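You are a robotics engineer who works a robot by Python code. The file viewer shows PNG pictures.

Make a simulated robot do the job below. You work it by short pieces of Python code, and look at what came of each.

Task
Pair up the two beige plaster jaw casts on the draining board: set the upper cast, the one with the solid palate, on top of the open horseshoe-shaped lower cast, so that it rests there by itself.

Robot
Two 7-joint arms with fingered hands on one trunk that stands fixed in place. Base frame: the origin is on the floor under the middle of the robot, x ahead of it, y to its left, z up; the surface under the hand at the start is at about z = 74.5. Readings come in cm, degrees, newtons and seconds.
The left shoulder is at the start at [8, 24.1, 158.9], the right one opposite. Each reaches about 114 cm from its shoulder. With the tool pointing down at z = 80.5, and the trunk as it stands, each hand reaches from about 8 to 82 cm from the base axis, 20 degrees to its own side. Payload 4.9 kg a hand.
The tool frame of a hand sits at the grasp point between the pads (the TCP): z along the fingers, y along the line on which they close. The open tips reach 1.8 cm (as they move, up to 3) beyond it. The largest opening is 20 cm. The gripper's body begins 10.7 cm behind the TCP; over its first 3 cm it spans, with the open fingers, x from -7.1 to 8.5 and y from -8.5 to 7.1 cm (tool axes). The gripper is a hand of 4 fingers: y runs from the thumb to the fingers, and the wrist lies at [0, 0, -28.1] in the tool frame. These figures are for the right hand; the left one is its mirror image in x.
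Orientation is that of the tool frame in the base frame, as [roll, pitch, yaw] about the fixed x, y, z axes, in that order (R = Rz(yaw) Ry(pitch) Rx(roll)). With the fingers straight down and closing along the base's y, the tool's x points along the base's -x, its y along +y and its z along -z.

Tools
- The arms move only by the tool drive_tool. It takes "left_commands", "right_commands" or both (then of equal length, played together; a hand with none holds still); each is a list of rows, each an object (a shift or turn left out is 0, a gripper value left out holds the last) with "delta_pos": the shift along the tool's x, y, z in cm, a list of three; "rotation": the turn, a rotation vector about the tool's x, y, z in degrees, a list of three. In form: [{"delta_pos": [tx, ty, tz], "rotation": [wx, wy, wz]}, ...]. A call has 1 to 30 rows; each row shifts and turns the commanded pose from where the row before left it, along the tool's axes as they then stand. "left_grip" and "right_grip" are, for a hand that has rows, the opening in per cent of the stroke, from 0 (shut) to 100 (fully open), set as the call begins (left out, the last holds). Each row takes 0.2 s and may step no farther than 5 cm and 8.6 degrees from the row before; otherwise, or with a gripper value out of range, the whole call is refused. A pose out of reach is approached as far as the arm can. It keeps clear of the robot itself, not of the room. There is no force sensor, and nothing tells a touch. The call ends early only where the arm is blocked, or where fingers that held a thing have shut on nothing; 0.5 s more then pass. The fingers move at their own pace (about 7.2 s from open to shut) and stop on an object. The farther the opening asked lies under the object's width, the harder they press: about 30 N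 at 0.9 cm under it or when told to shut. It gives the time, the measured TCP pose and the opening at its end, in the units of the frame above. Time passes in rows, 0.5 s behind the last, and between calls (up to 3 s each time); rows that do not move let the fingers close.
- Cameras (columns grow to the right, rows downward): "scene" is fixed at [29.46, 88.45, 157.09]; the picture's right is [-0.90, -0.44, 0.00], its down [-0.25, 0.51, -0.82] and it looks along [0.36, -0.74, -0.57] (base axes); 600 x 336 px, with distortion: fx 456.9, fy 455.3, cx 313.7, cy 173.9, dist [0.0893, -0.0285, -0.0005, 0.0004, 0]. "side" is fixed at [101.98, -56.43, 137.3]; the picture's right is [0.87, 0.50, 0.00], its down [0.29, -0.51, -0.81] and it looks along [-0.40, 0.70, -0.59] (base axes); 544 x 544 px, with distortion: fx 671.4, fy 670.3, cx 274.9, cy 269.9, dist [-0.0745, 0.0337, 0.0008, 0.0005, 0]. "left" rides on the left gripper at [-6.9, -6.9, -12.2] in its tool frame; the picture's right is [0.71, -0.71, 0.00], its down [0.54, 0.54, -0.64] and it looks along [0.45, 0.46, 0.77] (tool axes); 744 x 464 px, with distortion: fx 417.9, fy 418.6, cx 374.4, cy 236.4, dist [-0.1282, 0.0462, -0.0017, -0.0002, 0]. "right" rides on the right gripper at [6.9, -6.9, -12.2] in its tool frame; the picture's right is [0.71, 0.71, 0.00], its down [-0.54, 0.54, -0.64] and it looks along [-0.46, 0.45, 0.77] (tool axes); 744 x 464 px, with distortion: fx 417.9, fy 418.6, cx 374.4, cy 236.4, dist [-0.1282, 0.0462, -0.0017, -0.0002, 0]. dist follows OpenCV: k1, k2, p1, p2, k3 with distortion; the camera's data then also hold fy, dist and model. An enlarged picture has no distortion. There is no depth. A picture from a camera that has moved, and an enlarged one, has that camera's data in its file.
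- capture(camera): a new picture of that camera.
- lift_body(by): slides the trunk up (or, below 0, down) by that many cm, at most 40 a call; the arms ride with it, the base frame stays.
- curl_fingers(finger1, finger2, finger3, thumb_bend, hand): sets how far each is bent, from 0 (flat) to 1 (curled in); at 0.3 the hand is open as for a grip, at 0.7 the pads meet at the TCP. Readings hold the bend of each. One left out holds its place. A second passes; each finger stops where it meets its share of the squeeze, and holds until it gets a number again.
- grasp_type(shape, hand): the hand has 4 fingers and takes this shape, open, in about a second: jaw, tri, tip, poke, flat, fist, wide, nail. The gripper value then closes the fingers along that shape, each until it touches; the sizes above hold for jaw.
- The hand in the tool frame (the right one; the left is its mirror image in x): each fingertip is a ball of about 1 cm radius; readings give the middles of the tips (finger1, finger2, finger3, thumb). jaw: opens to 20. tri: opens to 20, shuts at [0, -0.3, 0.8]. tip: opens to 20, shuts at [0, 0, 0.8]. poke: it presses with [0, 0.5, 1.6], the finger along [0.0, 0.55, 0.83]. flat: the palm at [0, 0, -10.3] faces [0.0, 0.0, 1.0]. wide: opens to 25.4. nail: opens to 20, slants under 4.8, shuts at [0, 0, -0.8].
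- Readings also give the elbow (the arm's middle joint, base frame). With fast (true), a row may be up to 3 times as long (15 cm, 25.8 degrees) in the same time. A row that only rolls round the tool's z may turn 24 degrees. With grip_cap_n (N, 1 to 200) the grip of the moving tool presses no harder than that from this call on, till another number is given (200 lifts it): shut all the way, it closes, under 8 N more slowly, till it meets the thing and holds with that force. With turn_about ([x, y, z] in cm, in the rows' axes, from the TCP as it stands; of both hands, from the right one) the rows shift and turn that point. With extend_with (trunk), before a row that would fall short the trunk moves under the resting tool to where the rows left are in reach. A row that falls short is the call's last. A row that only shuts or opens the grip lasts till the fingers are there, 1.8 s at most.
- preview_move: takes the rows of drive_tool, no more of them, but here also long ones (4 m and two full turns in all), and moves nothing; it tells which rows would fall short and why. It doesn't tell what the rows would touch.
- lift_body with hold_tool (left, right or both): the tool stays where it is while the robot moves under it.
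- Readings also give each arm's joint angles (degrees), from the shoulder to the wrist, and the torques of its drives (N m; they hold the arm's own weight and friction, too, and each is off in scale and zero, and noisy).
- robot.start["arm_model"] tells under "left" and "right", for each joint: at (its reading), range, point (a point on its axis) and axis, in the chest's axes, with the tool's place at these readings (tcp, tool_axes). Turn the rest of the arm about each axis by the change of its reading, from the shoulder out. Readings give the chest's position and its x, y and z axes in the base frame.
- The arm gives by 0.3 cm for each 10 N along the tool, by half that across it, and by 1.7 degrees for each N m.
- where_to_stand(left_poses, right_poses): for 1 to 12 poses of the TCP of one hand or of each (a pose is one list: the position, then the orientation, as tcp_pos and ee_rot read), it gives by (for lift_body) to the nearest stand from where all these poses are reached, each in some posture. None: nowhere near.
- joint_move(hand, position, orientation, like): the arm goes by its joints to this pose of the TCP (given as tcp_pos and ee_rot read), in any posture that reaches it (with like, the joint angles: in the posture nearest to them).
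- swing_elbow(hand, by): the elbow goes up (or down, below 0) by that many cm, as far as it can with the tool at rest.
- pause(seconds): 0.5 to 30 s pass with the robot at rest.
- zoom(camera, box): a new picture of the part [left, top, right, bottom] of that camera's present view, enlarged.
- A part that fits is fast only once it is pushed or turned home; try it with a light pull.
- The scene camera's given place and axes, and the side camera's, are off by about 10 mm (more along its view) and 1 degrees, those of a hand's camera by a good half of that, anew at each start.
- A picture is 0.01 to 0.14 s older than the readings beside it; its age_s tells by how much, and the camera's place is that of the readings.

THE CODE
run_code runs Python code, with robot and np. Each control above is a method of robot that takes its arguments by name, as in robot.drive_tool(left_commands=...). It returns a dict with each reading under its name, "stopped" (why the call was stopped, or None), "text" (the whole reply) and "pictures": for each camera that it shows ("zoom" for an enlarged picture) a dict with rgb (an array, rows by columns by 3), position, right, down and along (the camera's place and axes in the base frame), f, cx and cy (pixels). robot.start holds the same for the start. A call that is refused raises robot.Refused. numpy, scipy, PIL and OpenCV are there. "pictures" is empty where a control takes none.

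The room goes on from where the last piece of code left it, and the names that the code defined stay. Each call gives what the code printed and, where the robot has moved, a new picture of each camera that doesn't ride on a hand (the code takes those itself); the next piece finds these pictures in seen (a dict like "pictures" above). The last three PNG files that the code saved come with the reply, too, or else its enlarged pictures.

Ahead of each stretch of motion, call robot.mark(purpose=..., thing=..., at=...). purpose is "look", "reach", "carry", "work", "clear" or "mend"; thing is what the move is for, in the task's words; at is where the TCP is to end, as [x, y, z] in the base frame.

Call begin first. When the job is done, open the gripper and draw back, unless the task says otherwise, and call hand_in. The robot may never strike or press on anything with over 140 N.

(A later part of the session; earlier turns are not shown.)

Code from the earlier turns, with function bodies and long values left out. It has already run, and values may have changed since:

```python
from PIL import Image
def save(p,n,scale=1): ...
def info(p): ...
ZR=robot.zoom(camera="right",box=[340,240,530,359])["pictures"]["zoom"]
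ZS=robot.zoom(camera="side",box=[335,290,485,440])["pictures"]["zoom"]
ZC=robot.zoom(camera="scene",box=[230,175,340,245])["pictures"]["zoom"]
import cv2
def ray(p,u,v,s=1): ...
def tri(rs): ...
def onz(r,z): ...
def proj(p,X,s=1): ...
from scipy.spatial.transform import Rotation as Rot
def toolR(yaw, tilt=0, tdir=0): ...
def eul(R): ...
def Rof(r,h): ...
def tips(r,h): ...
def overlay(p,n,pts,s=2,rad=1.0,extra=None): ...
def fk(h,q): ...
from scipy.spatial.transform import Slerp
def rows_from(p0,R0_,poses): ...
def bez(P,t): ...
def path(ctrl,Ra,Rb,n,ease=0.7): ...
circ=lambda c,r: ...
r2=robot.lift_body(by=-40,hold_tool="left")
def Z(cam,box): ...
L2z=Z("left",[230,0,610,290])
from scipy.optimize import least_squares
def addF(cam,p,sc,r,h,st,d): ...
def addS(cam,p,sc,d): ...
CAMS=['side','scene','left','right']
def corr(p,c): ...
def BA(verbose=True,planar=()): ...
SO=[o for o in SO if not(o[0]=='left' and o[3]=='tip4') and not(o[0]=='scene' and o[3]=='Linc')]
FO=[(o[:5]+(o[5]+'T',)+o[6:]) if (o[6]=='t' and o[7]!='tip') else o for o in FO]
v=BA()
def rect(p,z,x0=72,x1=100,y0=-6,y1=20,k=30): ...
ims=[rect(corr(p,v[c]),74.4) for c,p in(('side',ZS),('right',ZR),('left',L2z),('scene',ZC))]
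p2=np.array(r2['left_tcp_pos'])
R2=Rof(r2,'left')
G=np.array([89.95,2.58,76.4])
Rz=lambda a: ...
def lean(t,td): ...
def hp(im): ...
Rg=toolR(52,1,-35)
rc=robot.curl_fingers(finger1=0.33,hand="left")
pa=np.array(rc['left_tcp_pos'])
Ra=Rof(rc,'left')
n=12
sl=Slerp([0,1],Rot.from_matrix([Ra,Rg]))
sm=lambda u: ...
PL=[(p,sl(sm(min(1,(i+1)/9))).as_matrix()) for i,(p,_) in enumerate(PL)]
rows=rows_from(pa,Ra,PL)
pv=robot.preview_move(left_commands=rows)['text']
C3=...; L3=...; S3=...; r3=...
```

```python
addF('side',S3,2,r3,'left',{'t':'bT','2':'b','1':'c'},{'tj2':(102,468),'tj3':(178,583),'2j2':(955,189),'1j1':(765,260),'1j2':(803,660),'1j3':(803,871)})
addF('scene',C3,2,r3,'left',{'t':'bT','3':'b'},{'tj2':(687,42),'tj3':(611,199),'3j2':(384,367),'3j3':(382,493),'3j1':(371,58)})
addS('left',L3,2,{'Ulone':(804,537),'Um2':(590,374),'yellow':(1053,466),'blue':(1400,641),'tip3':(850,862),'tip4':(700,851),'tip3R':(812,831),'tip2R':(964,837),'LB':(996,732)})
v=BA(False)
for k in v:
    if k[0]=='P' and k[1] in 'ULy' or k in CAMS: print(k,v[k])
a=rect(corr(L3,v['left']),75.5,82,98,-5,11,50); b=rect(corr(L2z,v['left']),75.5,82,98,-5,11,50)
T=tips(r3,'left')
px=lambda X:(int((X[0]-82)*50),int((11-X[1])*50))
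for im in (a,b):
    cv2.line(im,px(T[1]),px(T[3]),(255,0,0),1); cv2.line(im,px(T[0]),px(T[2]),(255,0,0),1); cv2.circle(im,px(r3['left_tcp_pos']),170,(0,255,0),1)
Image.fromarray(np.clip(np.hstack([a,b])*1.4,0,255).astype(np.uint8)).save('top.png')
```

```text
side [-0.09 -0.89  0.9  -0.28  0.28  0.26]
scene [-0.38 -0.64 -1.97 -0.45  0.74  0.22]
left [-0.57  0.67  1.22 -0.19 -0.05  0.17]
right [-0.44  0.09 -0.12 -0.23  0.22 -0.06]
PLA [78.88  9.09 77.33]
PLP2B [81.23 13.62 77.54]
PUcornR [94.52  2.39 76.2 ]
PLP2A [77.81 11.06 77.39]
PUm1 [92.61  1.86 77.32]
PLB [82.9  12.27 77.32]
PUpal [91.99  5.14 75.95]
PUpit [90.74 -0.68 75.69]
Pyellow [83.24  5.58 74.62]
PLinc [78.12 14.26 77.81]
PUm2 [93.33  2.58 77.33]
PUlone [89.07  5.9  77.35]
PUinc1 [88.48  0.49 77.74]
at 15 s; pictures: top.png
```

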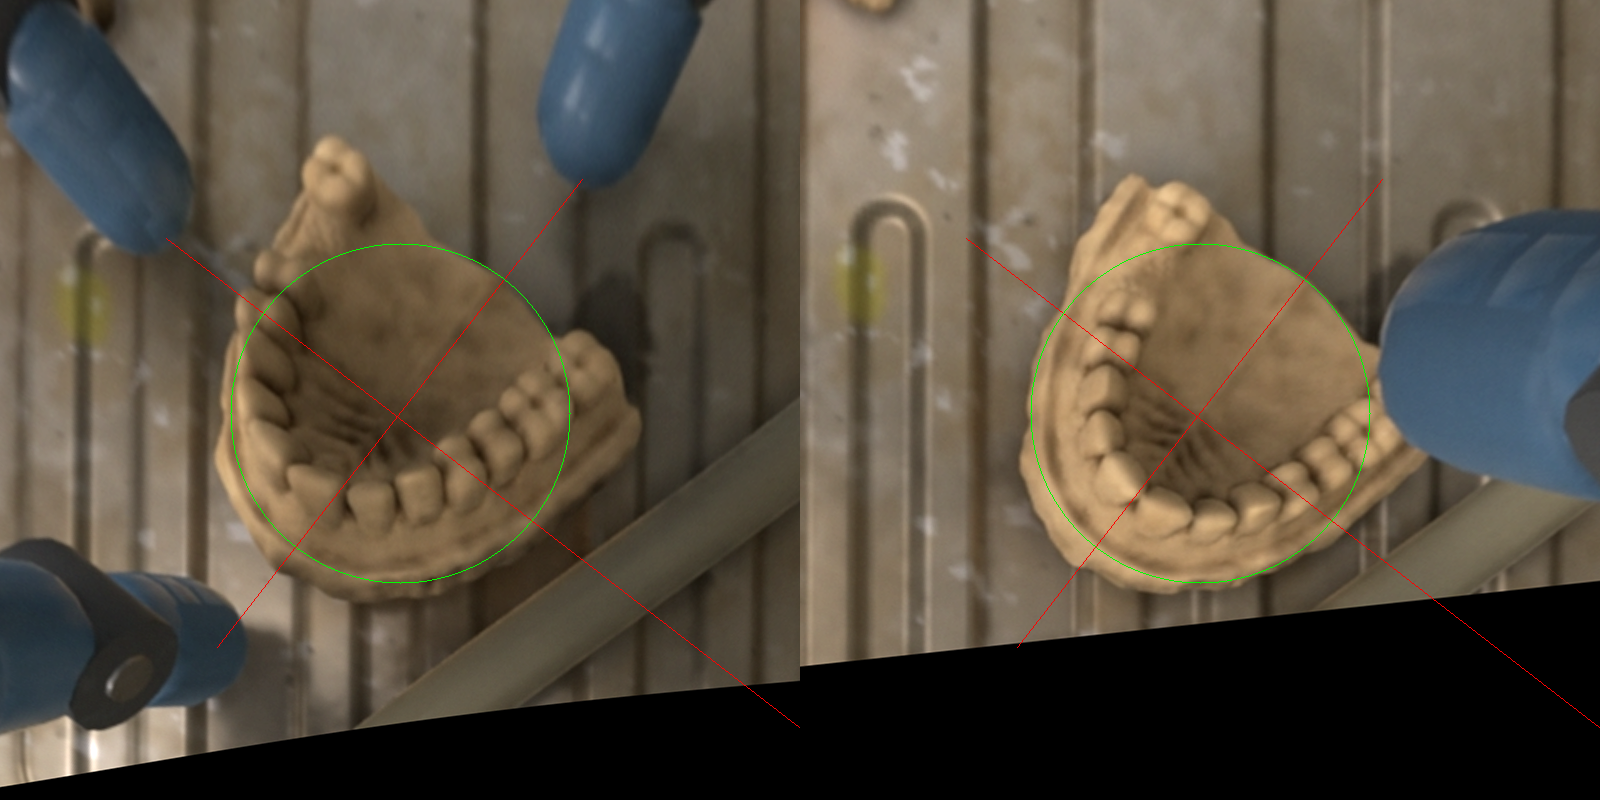

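```python
p3=np.array(r3['left_tcp_pos']);R3=Rof(r3,'left')
tgt=p3+[-0.18,-0.23,-1.07]
robot.mark(purpose="reach",thing="upper cast",at=tgt.tolist())
r4=robot.drive_tool(left_commands=rows_from(p3,R3,path([p3,tgt],R3,R3,3)))
def brief(r): print(r['stopped'],{k[5:]:r[k] for k in r if k.startswith('left_')},r['chest position'])
brief(r4)
if r4['stopped'] is None and r4['left_joint torques'][1]>38:
    r5=robot.curl_fingers(finger2=0.63,thumb_bend=0.63,hand="left"); brief(r5); print(r5['text'][:200])
def look(r,tag,sbox):
    Lp=robot.capture(camera="left")["pictures"]["left"]; overlay(corr(Lp,v['left']),"L"+tag,tips(r,'left'),extra=[np.array([v[k] for k in('PUlone','PUpal','PUm2','PUm1','PUinc1')]),np.array([v[k] for k in('PLA','PLB','PLP2B','PLinc','PLP2A')])])
    Sp=Z("side",sbox); save(Sp,"S"+tag,2)
    return Lp,Sp
```

```text
None {'tcp_pos': [89.77, 2.34, 76.83], 'ee_rot': [179.7, 0.8, 142.1], 'opening': 10.31, 'shape': 'fingers', 'bend': [0.33, 0.5, 0.51, 0.5], 'fingertips': [[-10.19, -0.06, 0.84], [0.01, 5.93, 0.76], [5.89, 0.06, 0.74], [0.05, -5.93, 0.77]], 'joint angles': [-11.3, 65.5, -13.4, 32.3, 12.2, -95.9, 70.6], 'joint torques': [-1.65, 42.74, 0.37, 7.79, 0.46, 0.57, -0.04], 'elbow': [49.56, 14.96, 104.01]} [0.43, -0.19, 119.02]
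None {'tcp_pos': [89.72, 2.09, 77.16], 'ee_rot': [-179.4, 1.3, 142.1], 'opening': 9.92, 'shape': 'fingers', 'bend': [0.33, 0.54, 0.5, 0.57], 'fingertips': [[-10.19, -0.06, 0.84], [0.01, 4.77, 1.15], [5.97, 0.01, 0.79], [-0.03, -5.13, 1.34]], 'joint angles': [-11.2, 65.8, -12.8, 32.1, 12.9, -96.0, 70.2], 'joint torques': [0.92, 37.63, -1.14, 6.13, -0.66, 0.56, -0.13], 'elbow': [49.37, 15.22, 104.45]} [0.4, -0.21, 118.98]
t: 17.4
left_tcp_pos: [89.72, 2.09, 77.16]
left_ee_rot: [-179.4, 1.3, 142.1]
left_opening: 9.92
left_shape: fingers
left_bend: [0.33, 0.54, 0.5, 0.57]
left_fingertips: [[-10.19, -0.06, 0.84], [0.01, 4
at 17 s; pictures: scene, side
```

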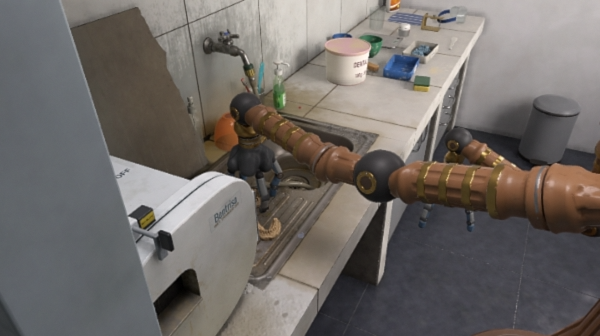

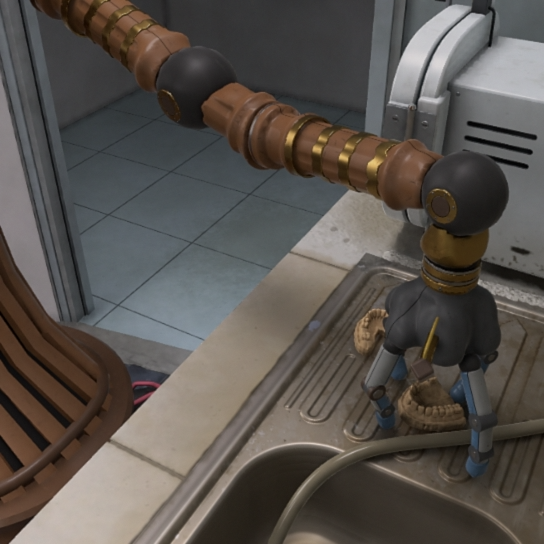

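```python
L5,S5=look(r5,"5",[360,320,520,480])
rr=robot.capture(camera="left"); print(rr['text']); print(rr.keys())
C5=Z("scene",[230,170,320,220]); save(C5,"C5",2)
```

```text
taken
dict_keys(['stopped', 'text', 'taken', 'pictures'])
at 17 s; pictures: L5.png, S5.png, C5.png
```

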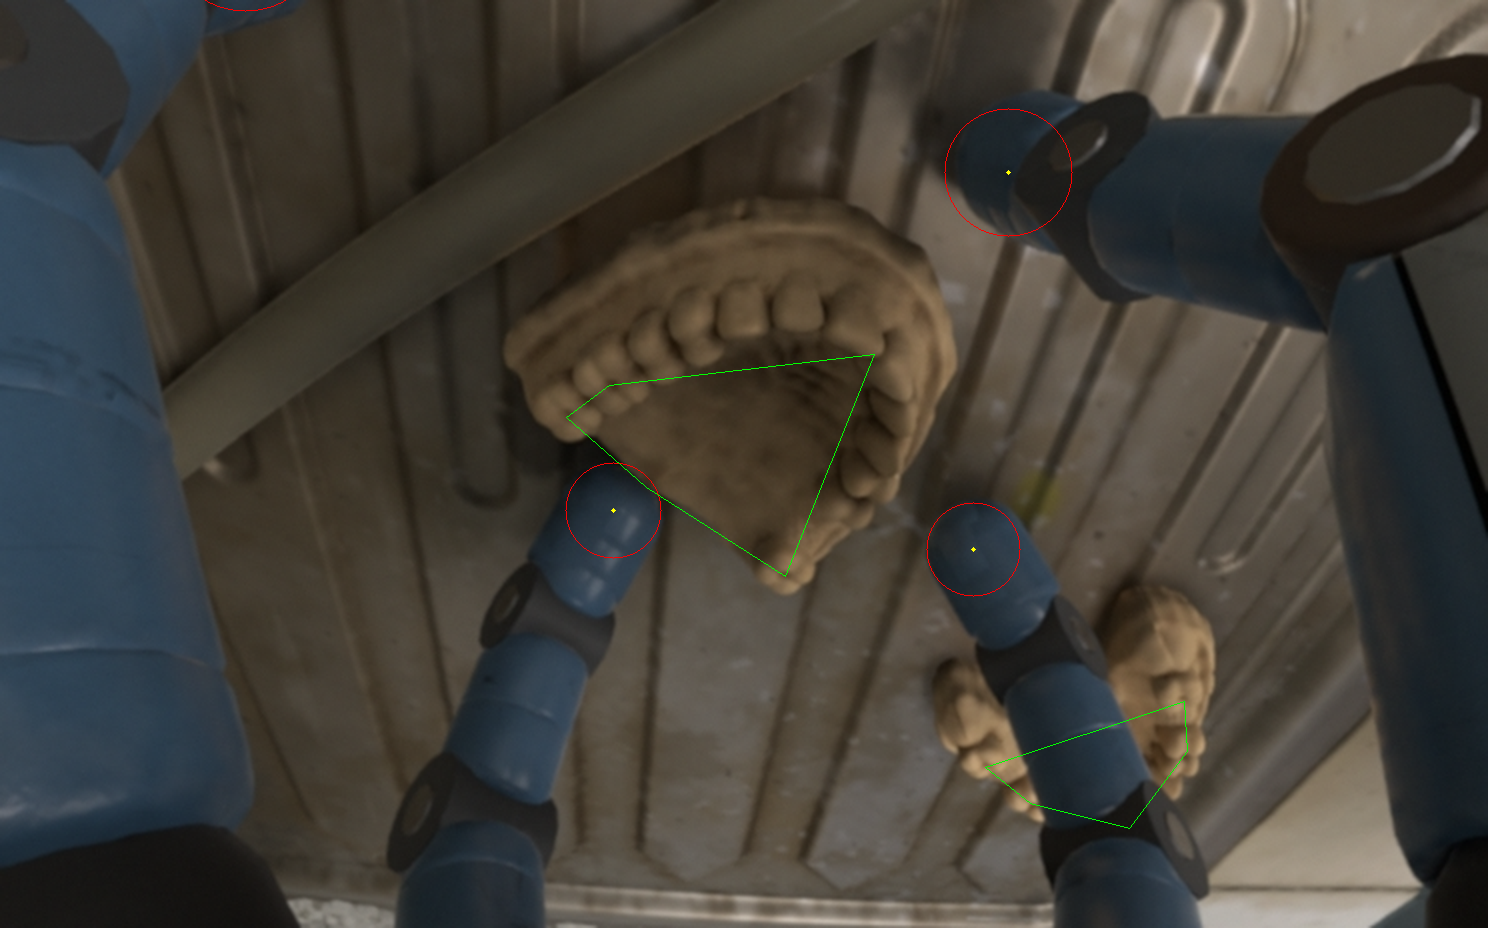

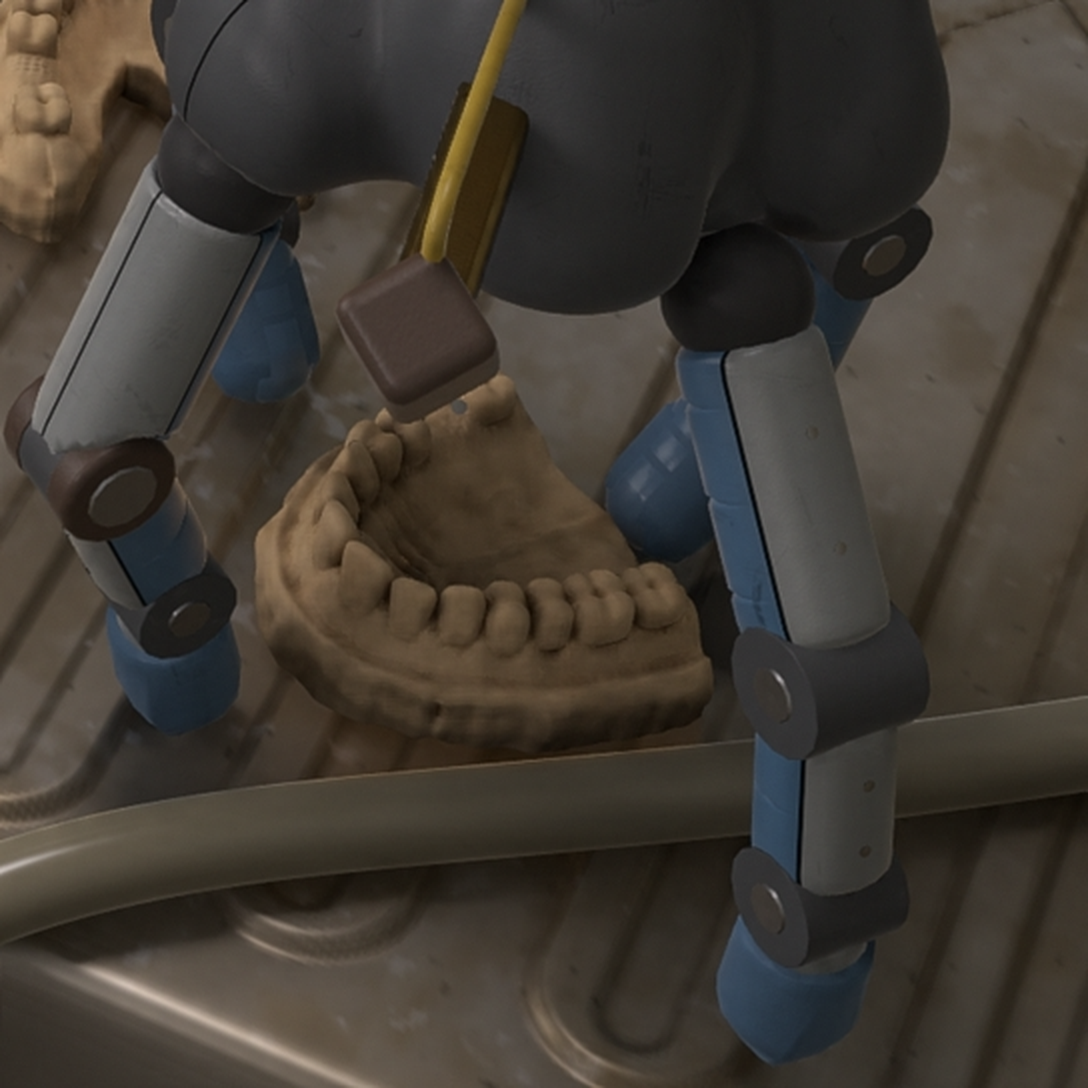

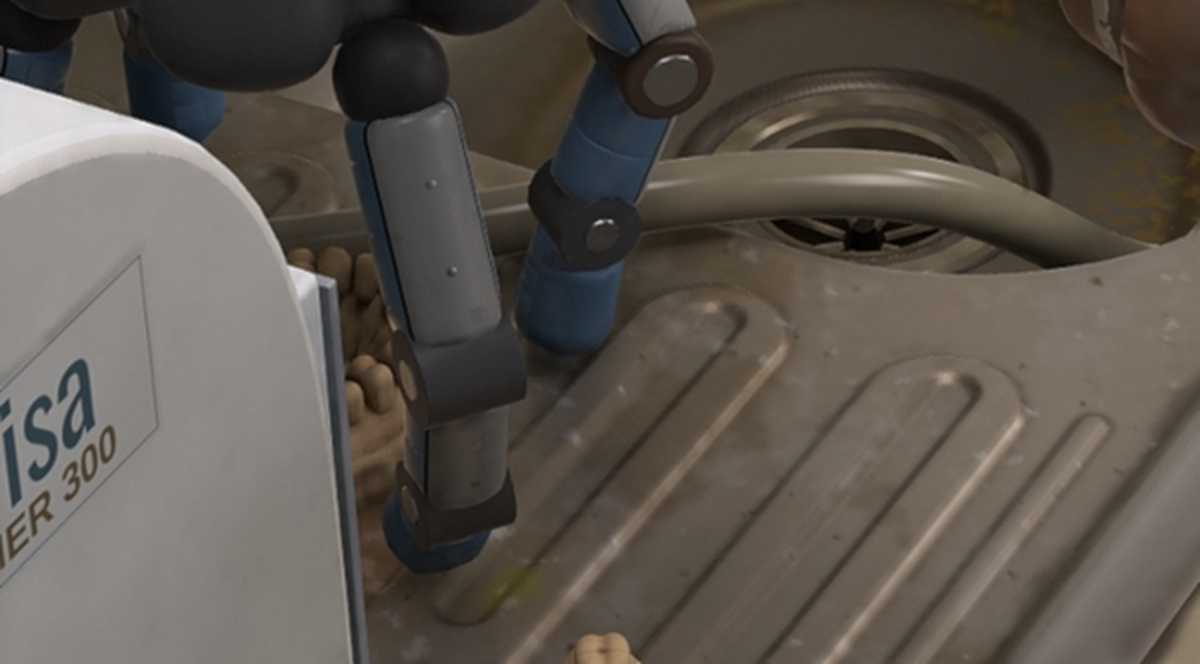

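```python
print(tips(r4,'left'),tips(r5,'left'))
robot.mark(purpose="reach",thing="upper cast",at=(tgt+[0,0,.55]).tolist())
r6=robot.drive_tool(left_commands=rows_from(tgt,R3,[(tgt+[0,0,.3],R3),(tgt+[0,0,.55],R3),(tgt+[0,0,.55],R3),(tgt+[0,0,.55],R3)]))
brief(r6); print(tips(r6,'left'))
L6,S6=look(r6,"6",[360,320,520,480])
```

```text
[[97.79 -3.97 76.13]
 [93.42  7.02 76.1 ]
 [85.17  6.   76.01]
 [86.1  -2.31 76.03]] [[97.73 -4.23 76.55]
 [92.66  5.83 75.96]
 [85.03  5.75 76.23]
 [86.61 -2.01 75.87]]
None {'tcp_pos': [89.88, 2.22, 77.17], 'ee_rot': [-179.9, 1.1, 142.1], 'opening': 9.63, 'shape': 'fingers', 'bend': [0.33, 0.56, 0.5, 0.61], 'fingertips': [[-10.19, -0.06, 0.84], [-0.09, 4.24, 1.23], [5.97, 0.01, 0.79], [-0.04, -4.45, 1.6]], 'joint angles': [-11.1, 65.6, -13.0, 32.9, 12.5, -96.5, 70.5], 'joint torques': [-0.06, 44.67, 0.27, 7.68, -0.47, 0.7, -0.13], 'elbow': [49.33, 15.1, 103.88]} [0.36, -0.05, 118.97]
[[97.89 -4.1  76.53]
 [92.57  5.49 75.93]
 [85.19  5.88 76.27]
 [87.2  -1.34 75.58]]
at 19 s; pictures: scene, side, L6.png, S6.png
```

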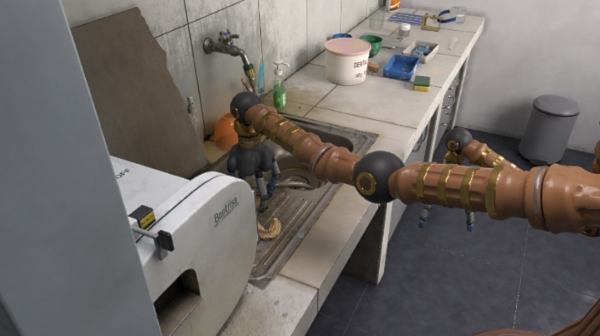

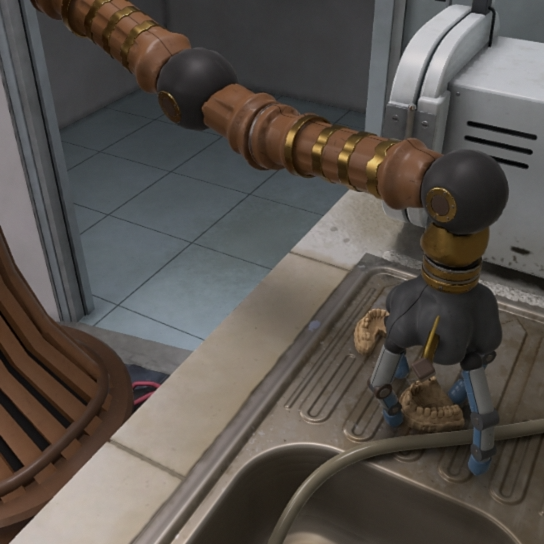

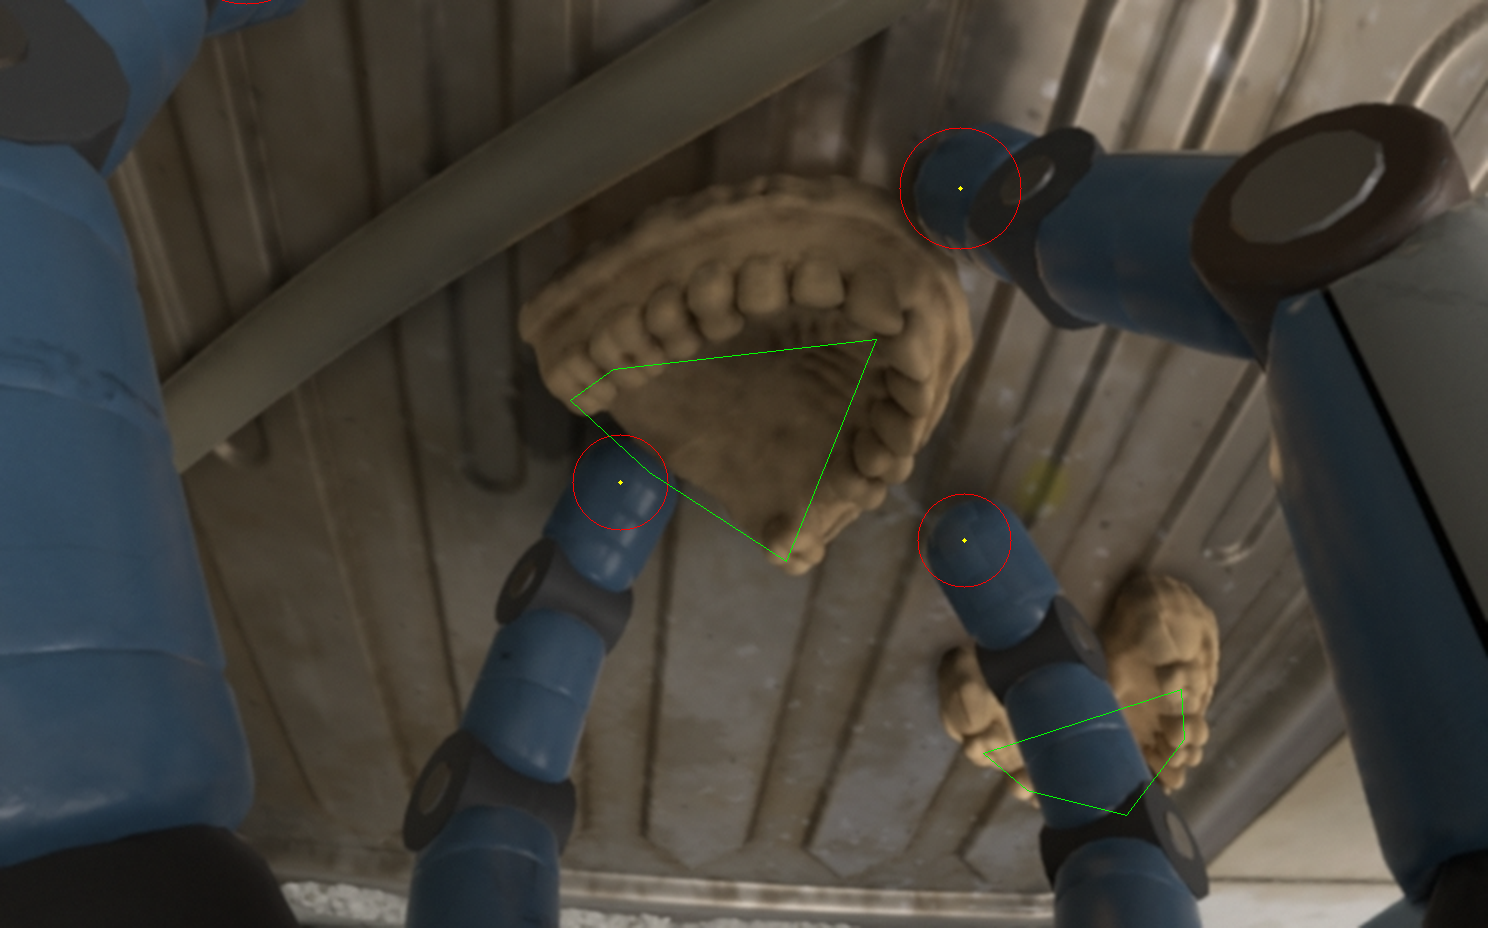

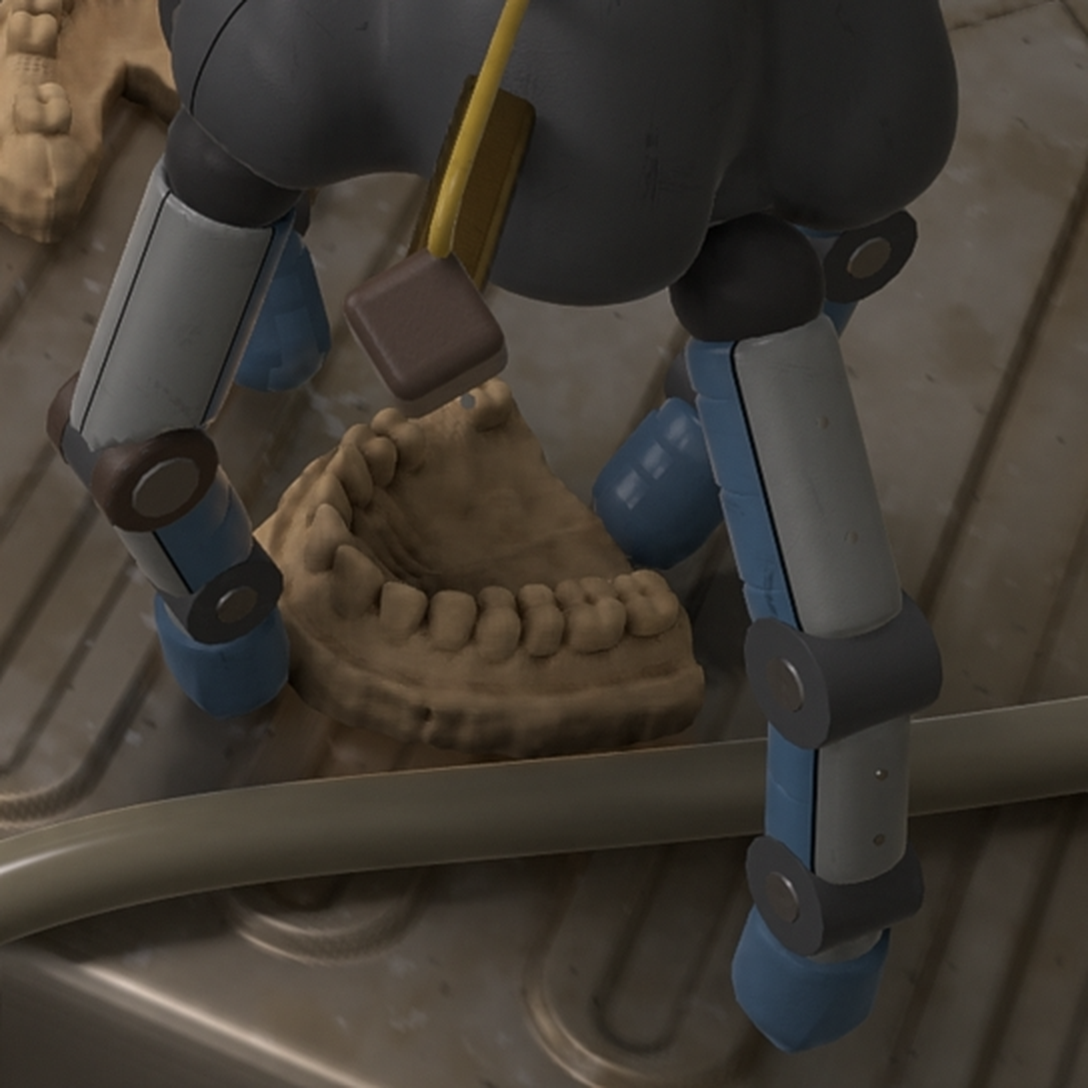

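```python
p6=np.array(r6['left_tcp_pos']);R6=Rof(r6,'left')
robot.mark(purpose="carry",thing="upper cast",at=(p6+[0,0,2]).tolist())
r7=robot.drive_tool(left_commands=rows_from(p6,R6,path([p6,p6+[-0.1,0.15,2]],R6,R6,5)))
brief(r7); print(tips(r7,'left'))
L7,S7=look(r7,"7",[360,310,520,470])
```

```text
None {'tcp_pos': [89.76, 2.54, 78.99], 'ee_rot': [179.8, 1.1, 142.3], 'opening': 9.61, 'shape': 'fingers', 'bend': [0.33, 0.55, 0.5, 0.63], 'fingertips': [[-10.19, -0.06, 0.84], [-0.1, 4.3, 1.46], [5.97, 0.01, 0.79], [-0.05, -4.29, 1.59]], 'joint angles': [-10.8, 65.1, -13.1, 36.4, 12.2, -99.4, 70.9], 'joint torques': [-0.8, 49.33, 1.23, 9.1, 0.08, 0.4, -0.09], 'elbow': [49.59, 15.34, 103.7]} [0.5, -0.2, 118.9]
[[97.8  -3.75 78.35]
 [92.49  5.87 77.55]
 [85.06  6.19 78.09]
 [87.2  -0.9  77.39]]
at 20 s; pictures: scene, side, L7.png, S7.png
```

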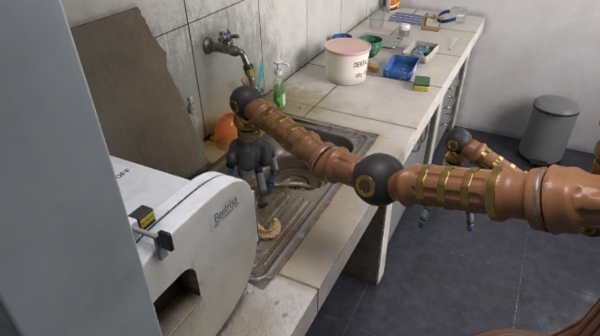

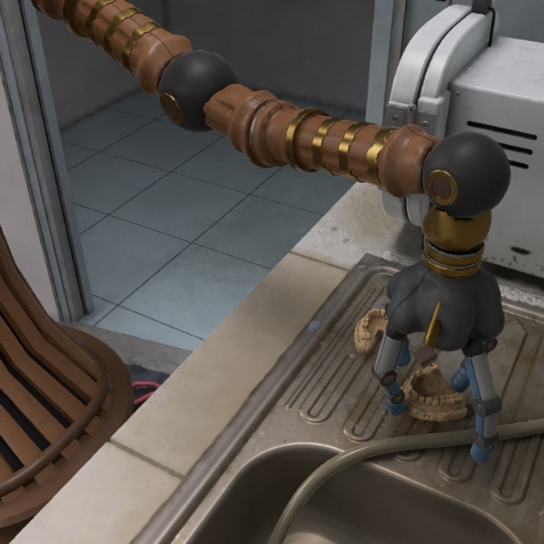

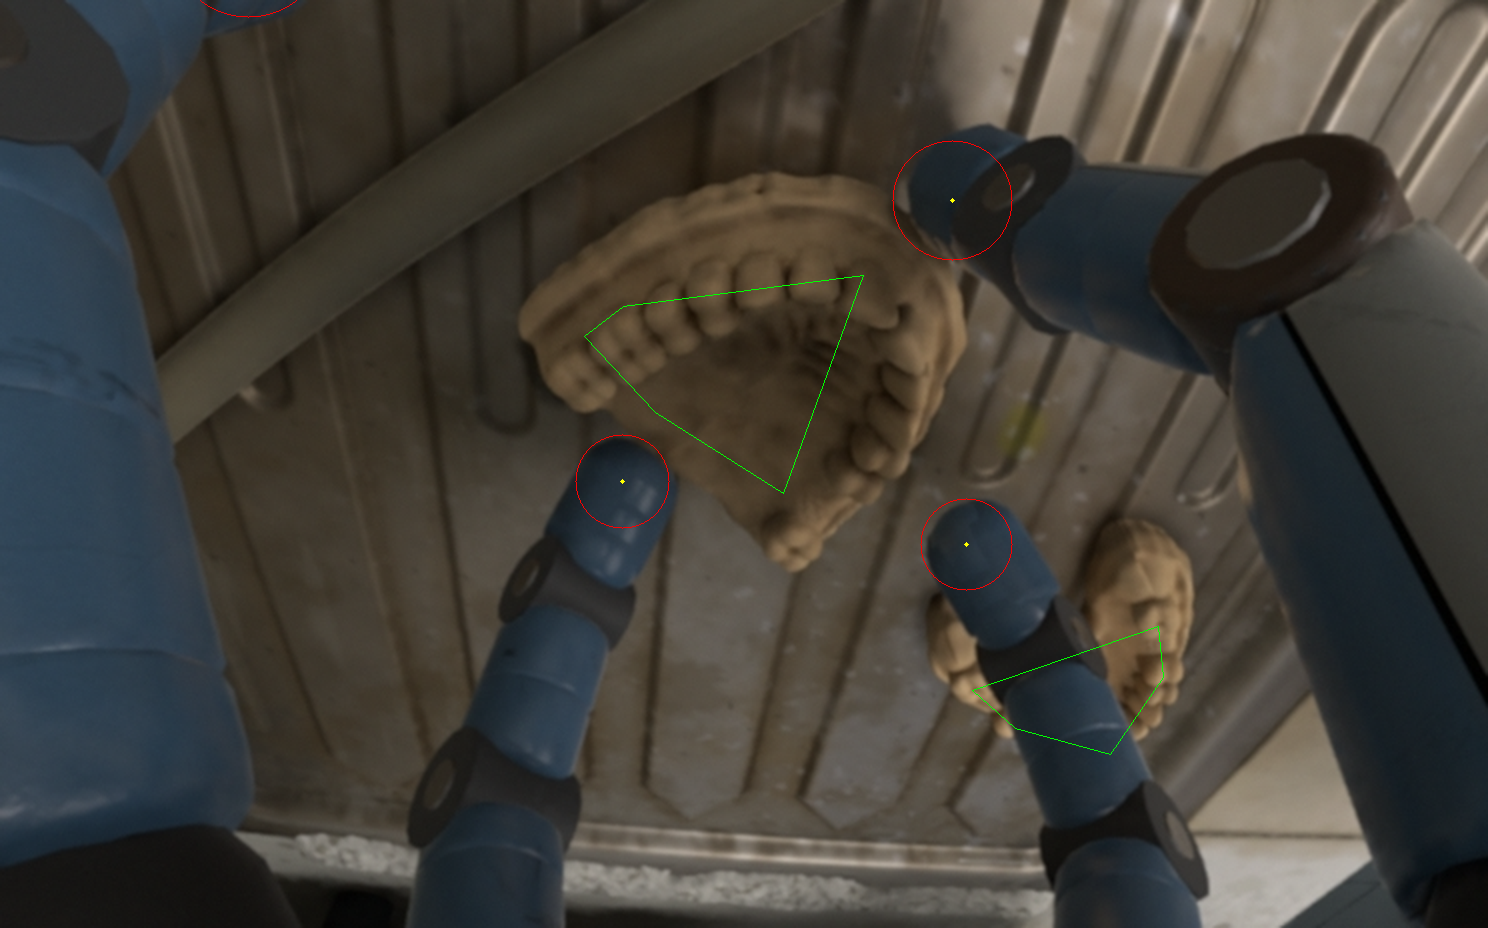

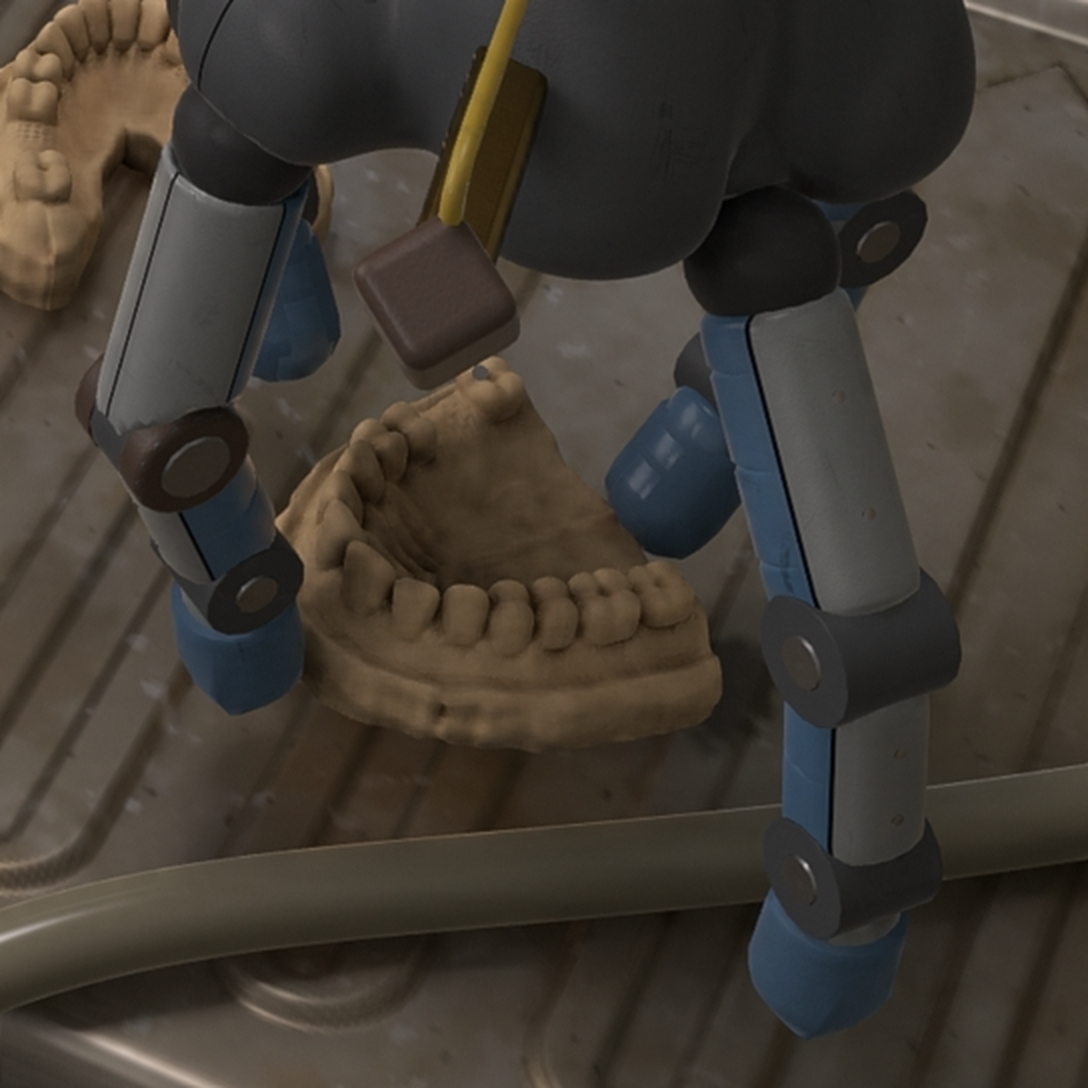

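```python
def fitU(obs,x0=np.zeros(6)):
    M=(v['PUlone']+v['PUm2'])/2
    def f(x):
        R=Rot.from_rotvec(np.radians(x[3:])).as_matrix(); o=[]
        for c,p,sc,d in obs:
            q=corr(p,v[c])
            for k,uv in d.items():
                X=M+x[:3]+R@(v['P'+k]-M); o.append((proj(q,X,sc)[0]-uv)/sc/p['f']*np.linalg.norm(X-q['position']))
        return np.concatenate(o)
    so=least_squares(f,x0); print('fit',so.x,'rms',np.sqrt(np.mean(so.fun**2)).round(3))
    return M+so.x[:3],Rot.from_rotvec(np.radians(so.x[3:])).as_matrix()
Mu,Ru=fitU([('left',L7,2,{'Ulone':(793,552),'Um2':(581,384),'Um1':(628,354),'Upit':(764,183)}),('side',S7,2,{'Um2':(655,582),'Um1':(604,594),'Upit':(441,712),'Uinc1':(357,543),'Ulone':(489,376),'UcornR':(710,655)})])
ML=(v['PLA']+v['PLB'])/2; fd=v['PLinc']-ML; hd=np.degrees(np.arctan2(fd[1],fd[0])); print(Mu,ML,hd)
p7=np.array(r7['left_tcp_pos']);R7=Rof(r7,'left')
Rdes=lean(4,hd)@Rz(hd+0.3-232.2)
D=Rdes@Ru.T
Mdes=ML+[0,0,0.1]+Rdes@[0,0,2.72]
Pp=Mdes+D@(p7-Mu); Rp=D@R7
print(Pp,eul(Rp))
H=Pp+[0,0,1.3]
n=22
PL=path([p7,p7+[-0.5,0.5,6.5],H+[3,-3,2.5],H+[0,0,3],H],R7,Rp,n,ease=0.6)
rows=rows_from(p7,R7,PL)
print(max(np.linalg.norm(r['rotation']) for r in rows))
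ft=np.array(r7['left_fingertips'])
for p,R in PL[::2]: print(p,(p+ft@R.T)[2:].ravel())
print(robot.preview_move(left_commands=rows)['text'])
```

```text
fit [-0.18  0.02  1.67  1.52 -0.05 -0.8 ] rms 0.053
[91.02  4.26 79.01] [80.89 10.68 77.33] 127.68210184091586
[79.63 12.15 80.31] [-174.96418517190443, 1.889890822989459, 39.046897059213734]
6.103437874250375
[89.7   2.6  79.53] [85.14  6.43 78.64 87.01 -0.74 77.94]
[89.35  2.93 80.88] [85.25  7.26 80.01 86.28 -0.08 79.31]
[88.54  3.69 82.22] [85.14  8.58 81.38 85.04  1.18 80.68]
[87.24  4.9  83.26] [84.77 10.34 82.44 83.32  3.07 81.76]
[85.57  6.47 83.88] [84.24 12.28 83.07 81.35  5.46 82.43]
[83.79  8.15 84.11] [83.7  14.11 83.29 79.44  8.04 82.71]
[82.18  9.68 84.01] [83.33 15.53 83.18 77.88 10.49 82.67]
[80.94 10.87 83.67] [83.23 16.37 82.81 76.88 12.52 82.38]
[80.15 11.63 83.14] [83.39 16.63 82.24 76.44 14.   81.88]
[79.76 12.02 82.49] [83.71 16.46 81.55 76.44 14.92 81.27]
[79.64 12.14 81.87] [84.06 16.11 80.89 76.66 15.4  80.66]
every row is in reach
left fingertips at the last pose, as now bent (base frame): [[71.5, 5.8, 81.1], [82.0, 8.8, 79.8], [84.1, 16.0, 80.5], [76.7, 15.6, 80.2]]
at 20 s; pictures: scene, side
```

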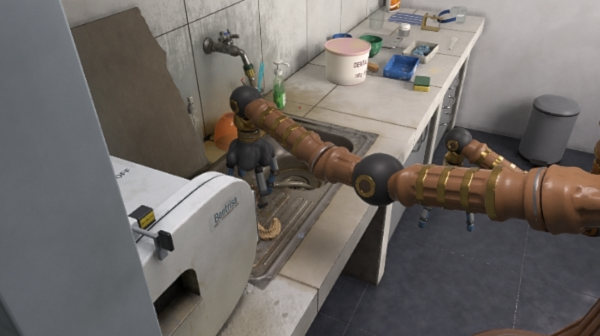

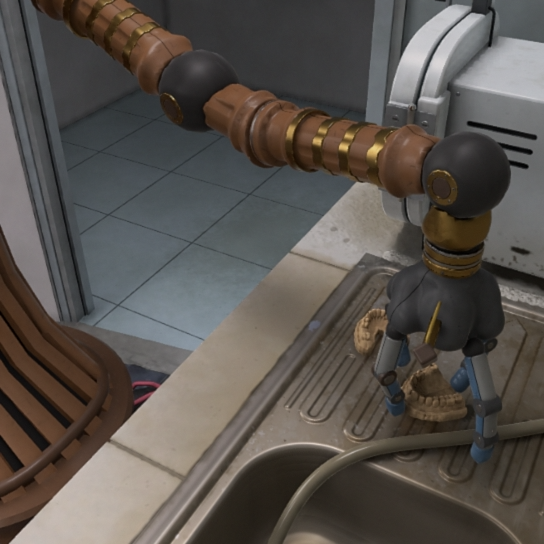

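```python
robot.mark(purpose="carry",thing="upper cast",at=H.tolist())
r8=robot.drive_tool(left_commands=rows)
brief(r8); print(tips(r8,'left'))
L8,S8=look(r8,"8",[325,255,445,375])
C8=Z("scene",[235,190,305,250]); save(C8,"C8",2.5)
```

```text
None {'tcp_pos': [79.43, 12.29, 81.46], 'ee_rot': [-174.7, 2.0, 39.0], 'opening': 9.61, 'shape': 'fingers', 'bend': [0.33, 0.55, 0.5, 0.63], 'fingertips': [[-10.19, -0.06, 0.84], [-0.1, 4.3, 1.46], [5.97, 0.01, 0.79], [-0.05, -4.29, 1.59]], 'joint angles': [21.4, 68.7, -69.4, 70.4, 63.6, -106.1, -8.4], 'joint torques': [-0.92, 42.06, 15.76, 4.91, 0.05, 0.08, -0.04], 'elbow': [48.58, 35.96, 104.15]} [0.45, 0.04, 118.8]
[[71.41  5.97 80.99]
 [81.91  8.96 79.61]
 [84.01 16.08 80.46]
 [76.58 15.67 80.28]]
at 25 s; pictures: scene, side, L8.png, S8.png, C8.png
```

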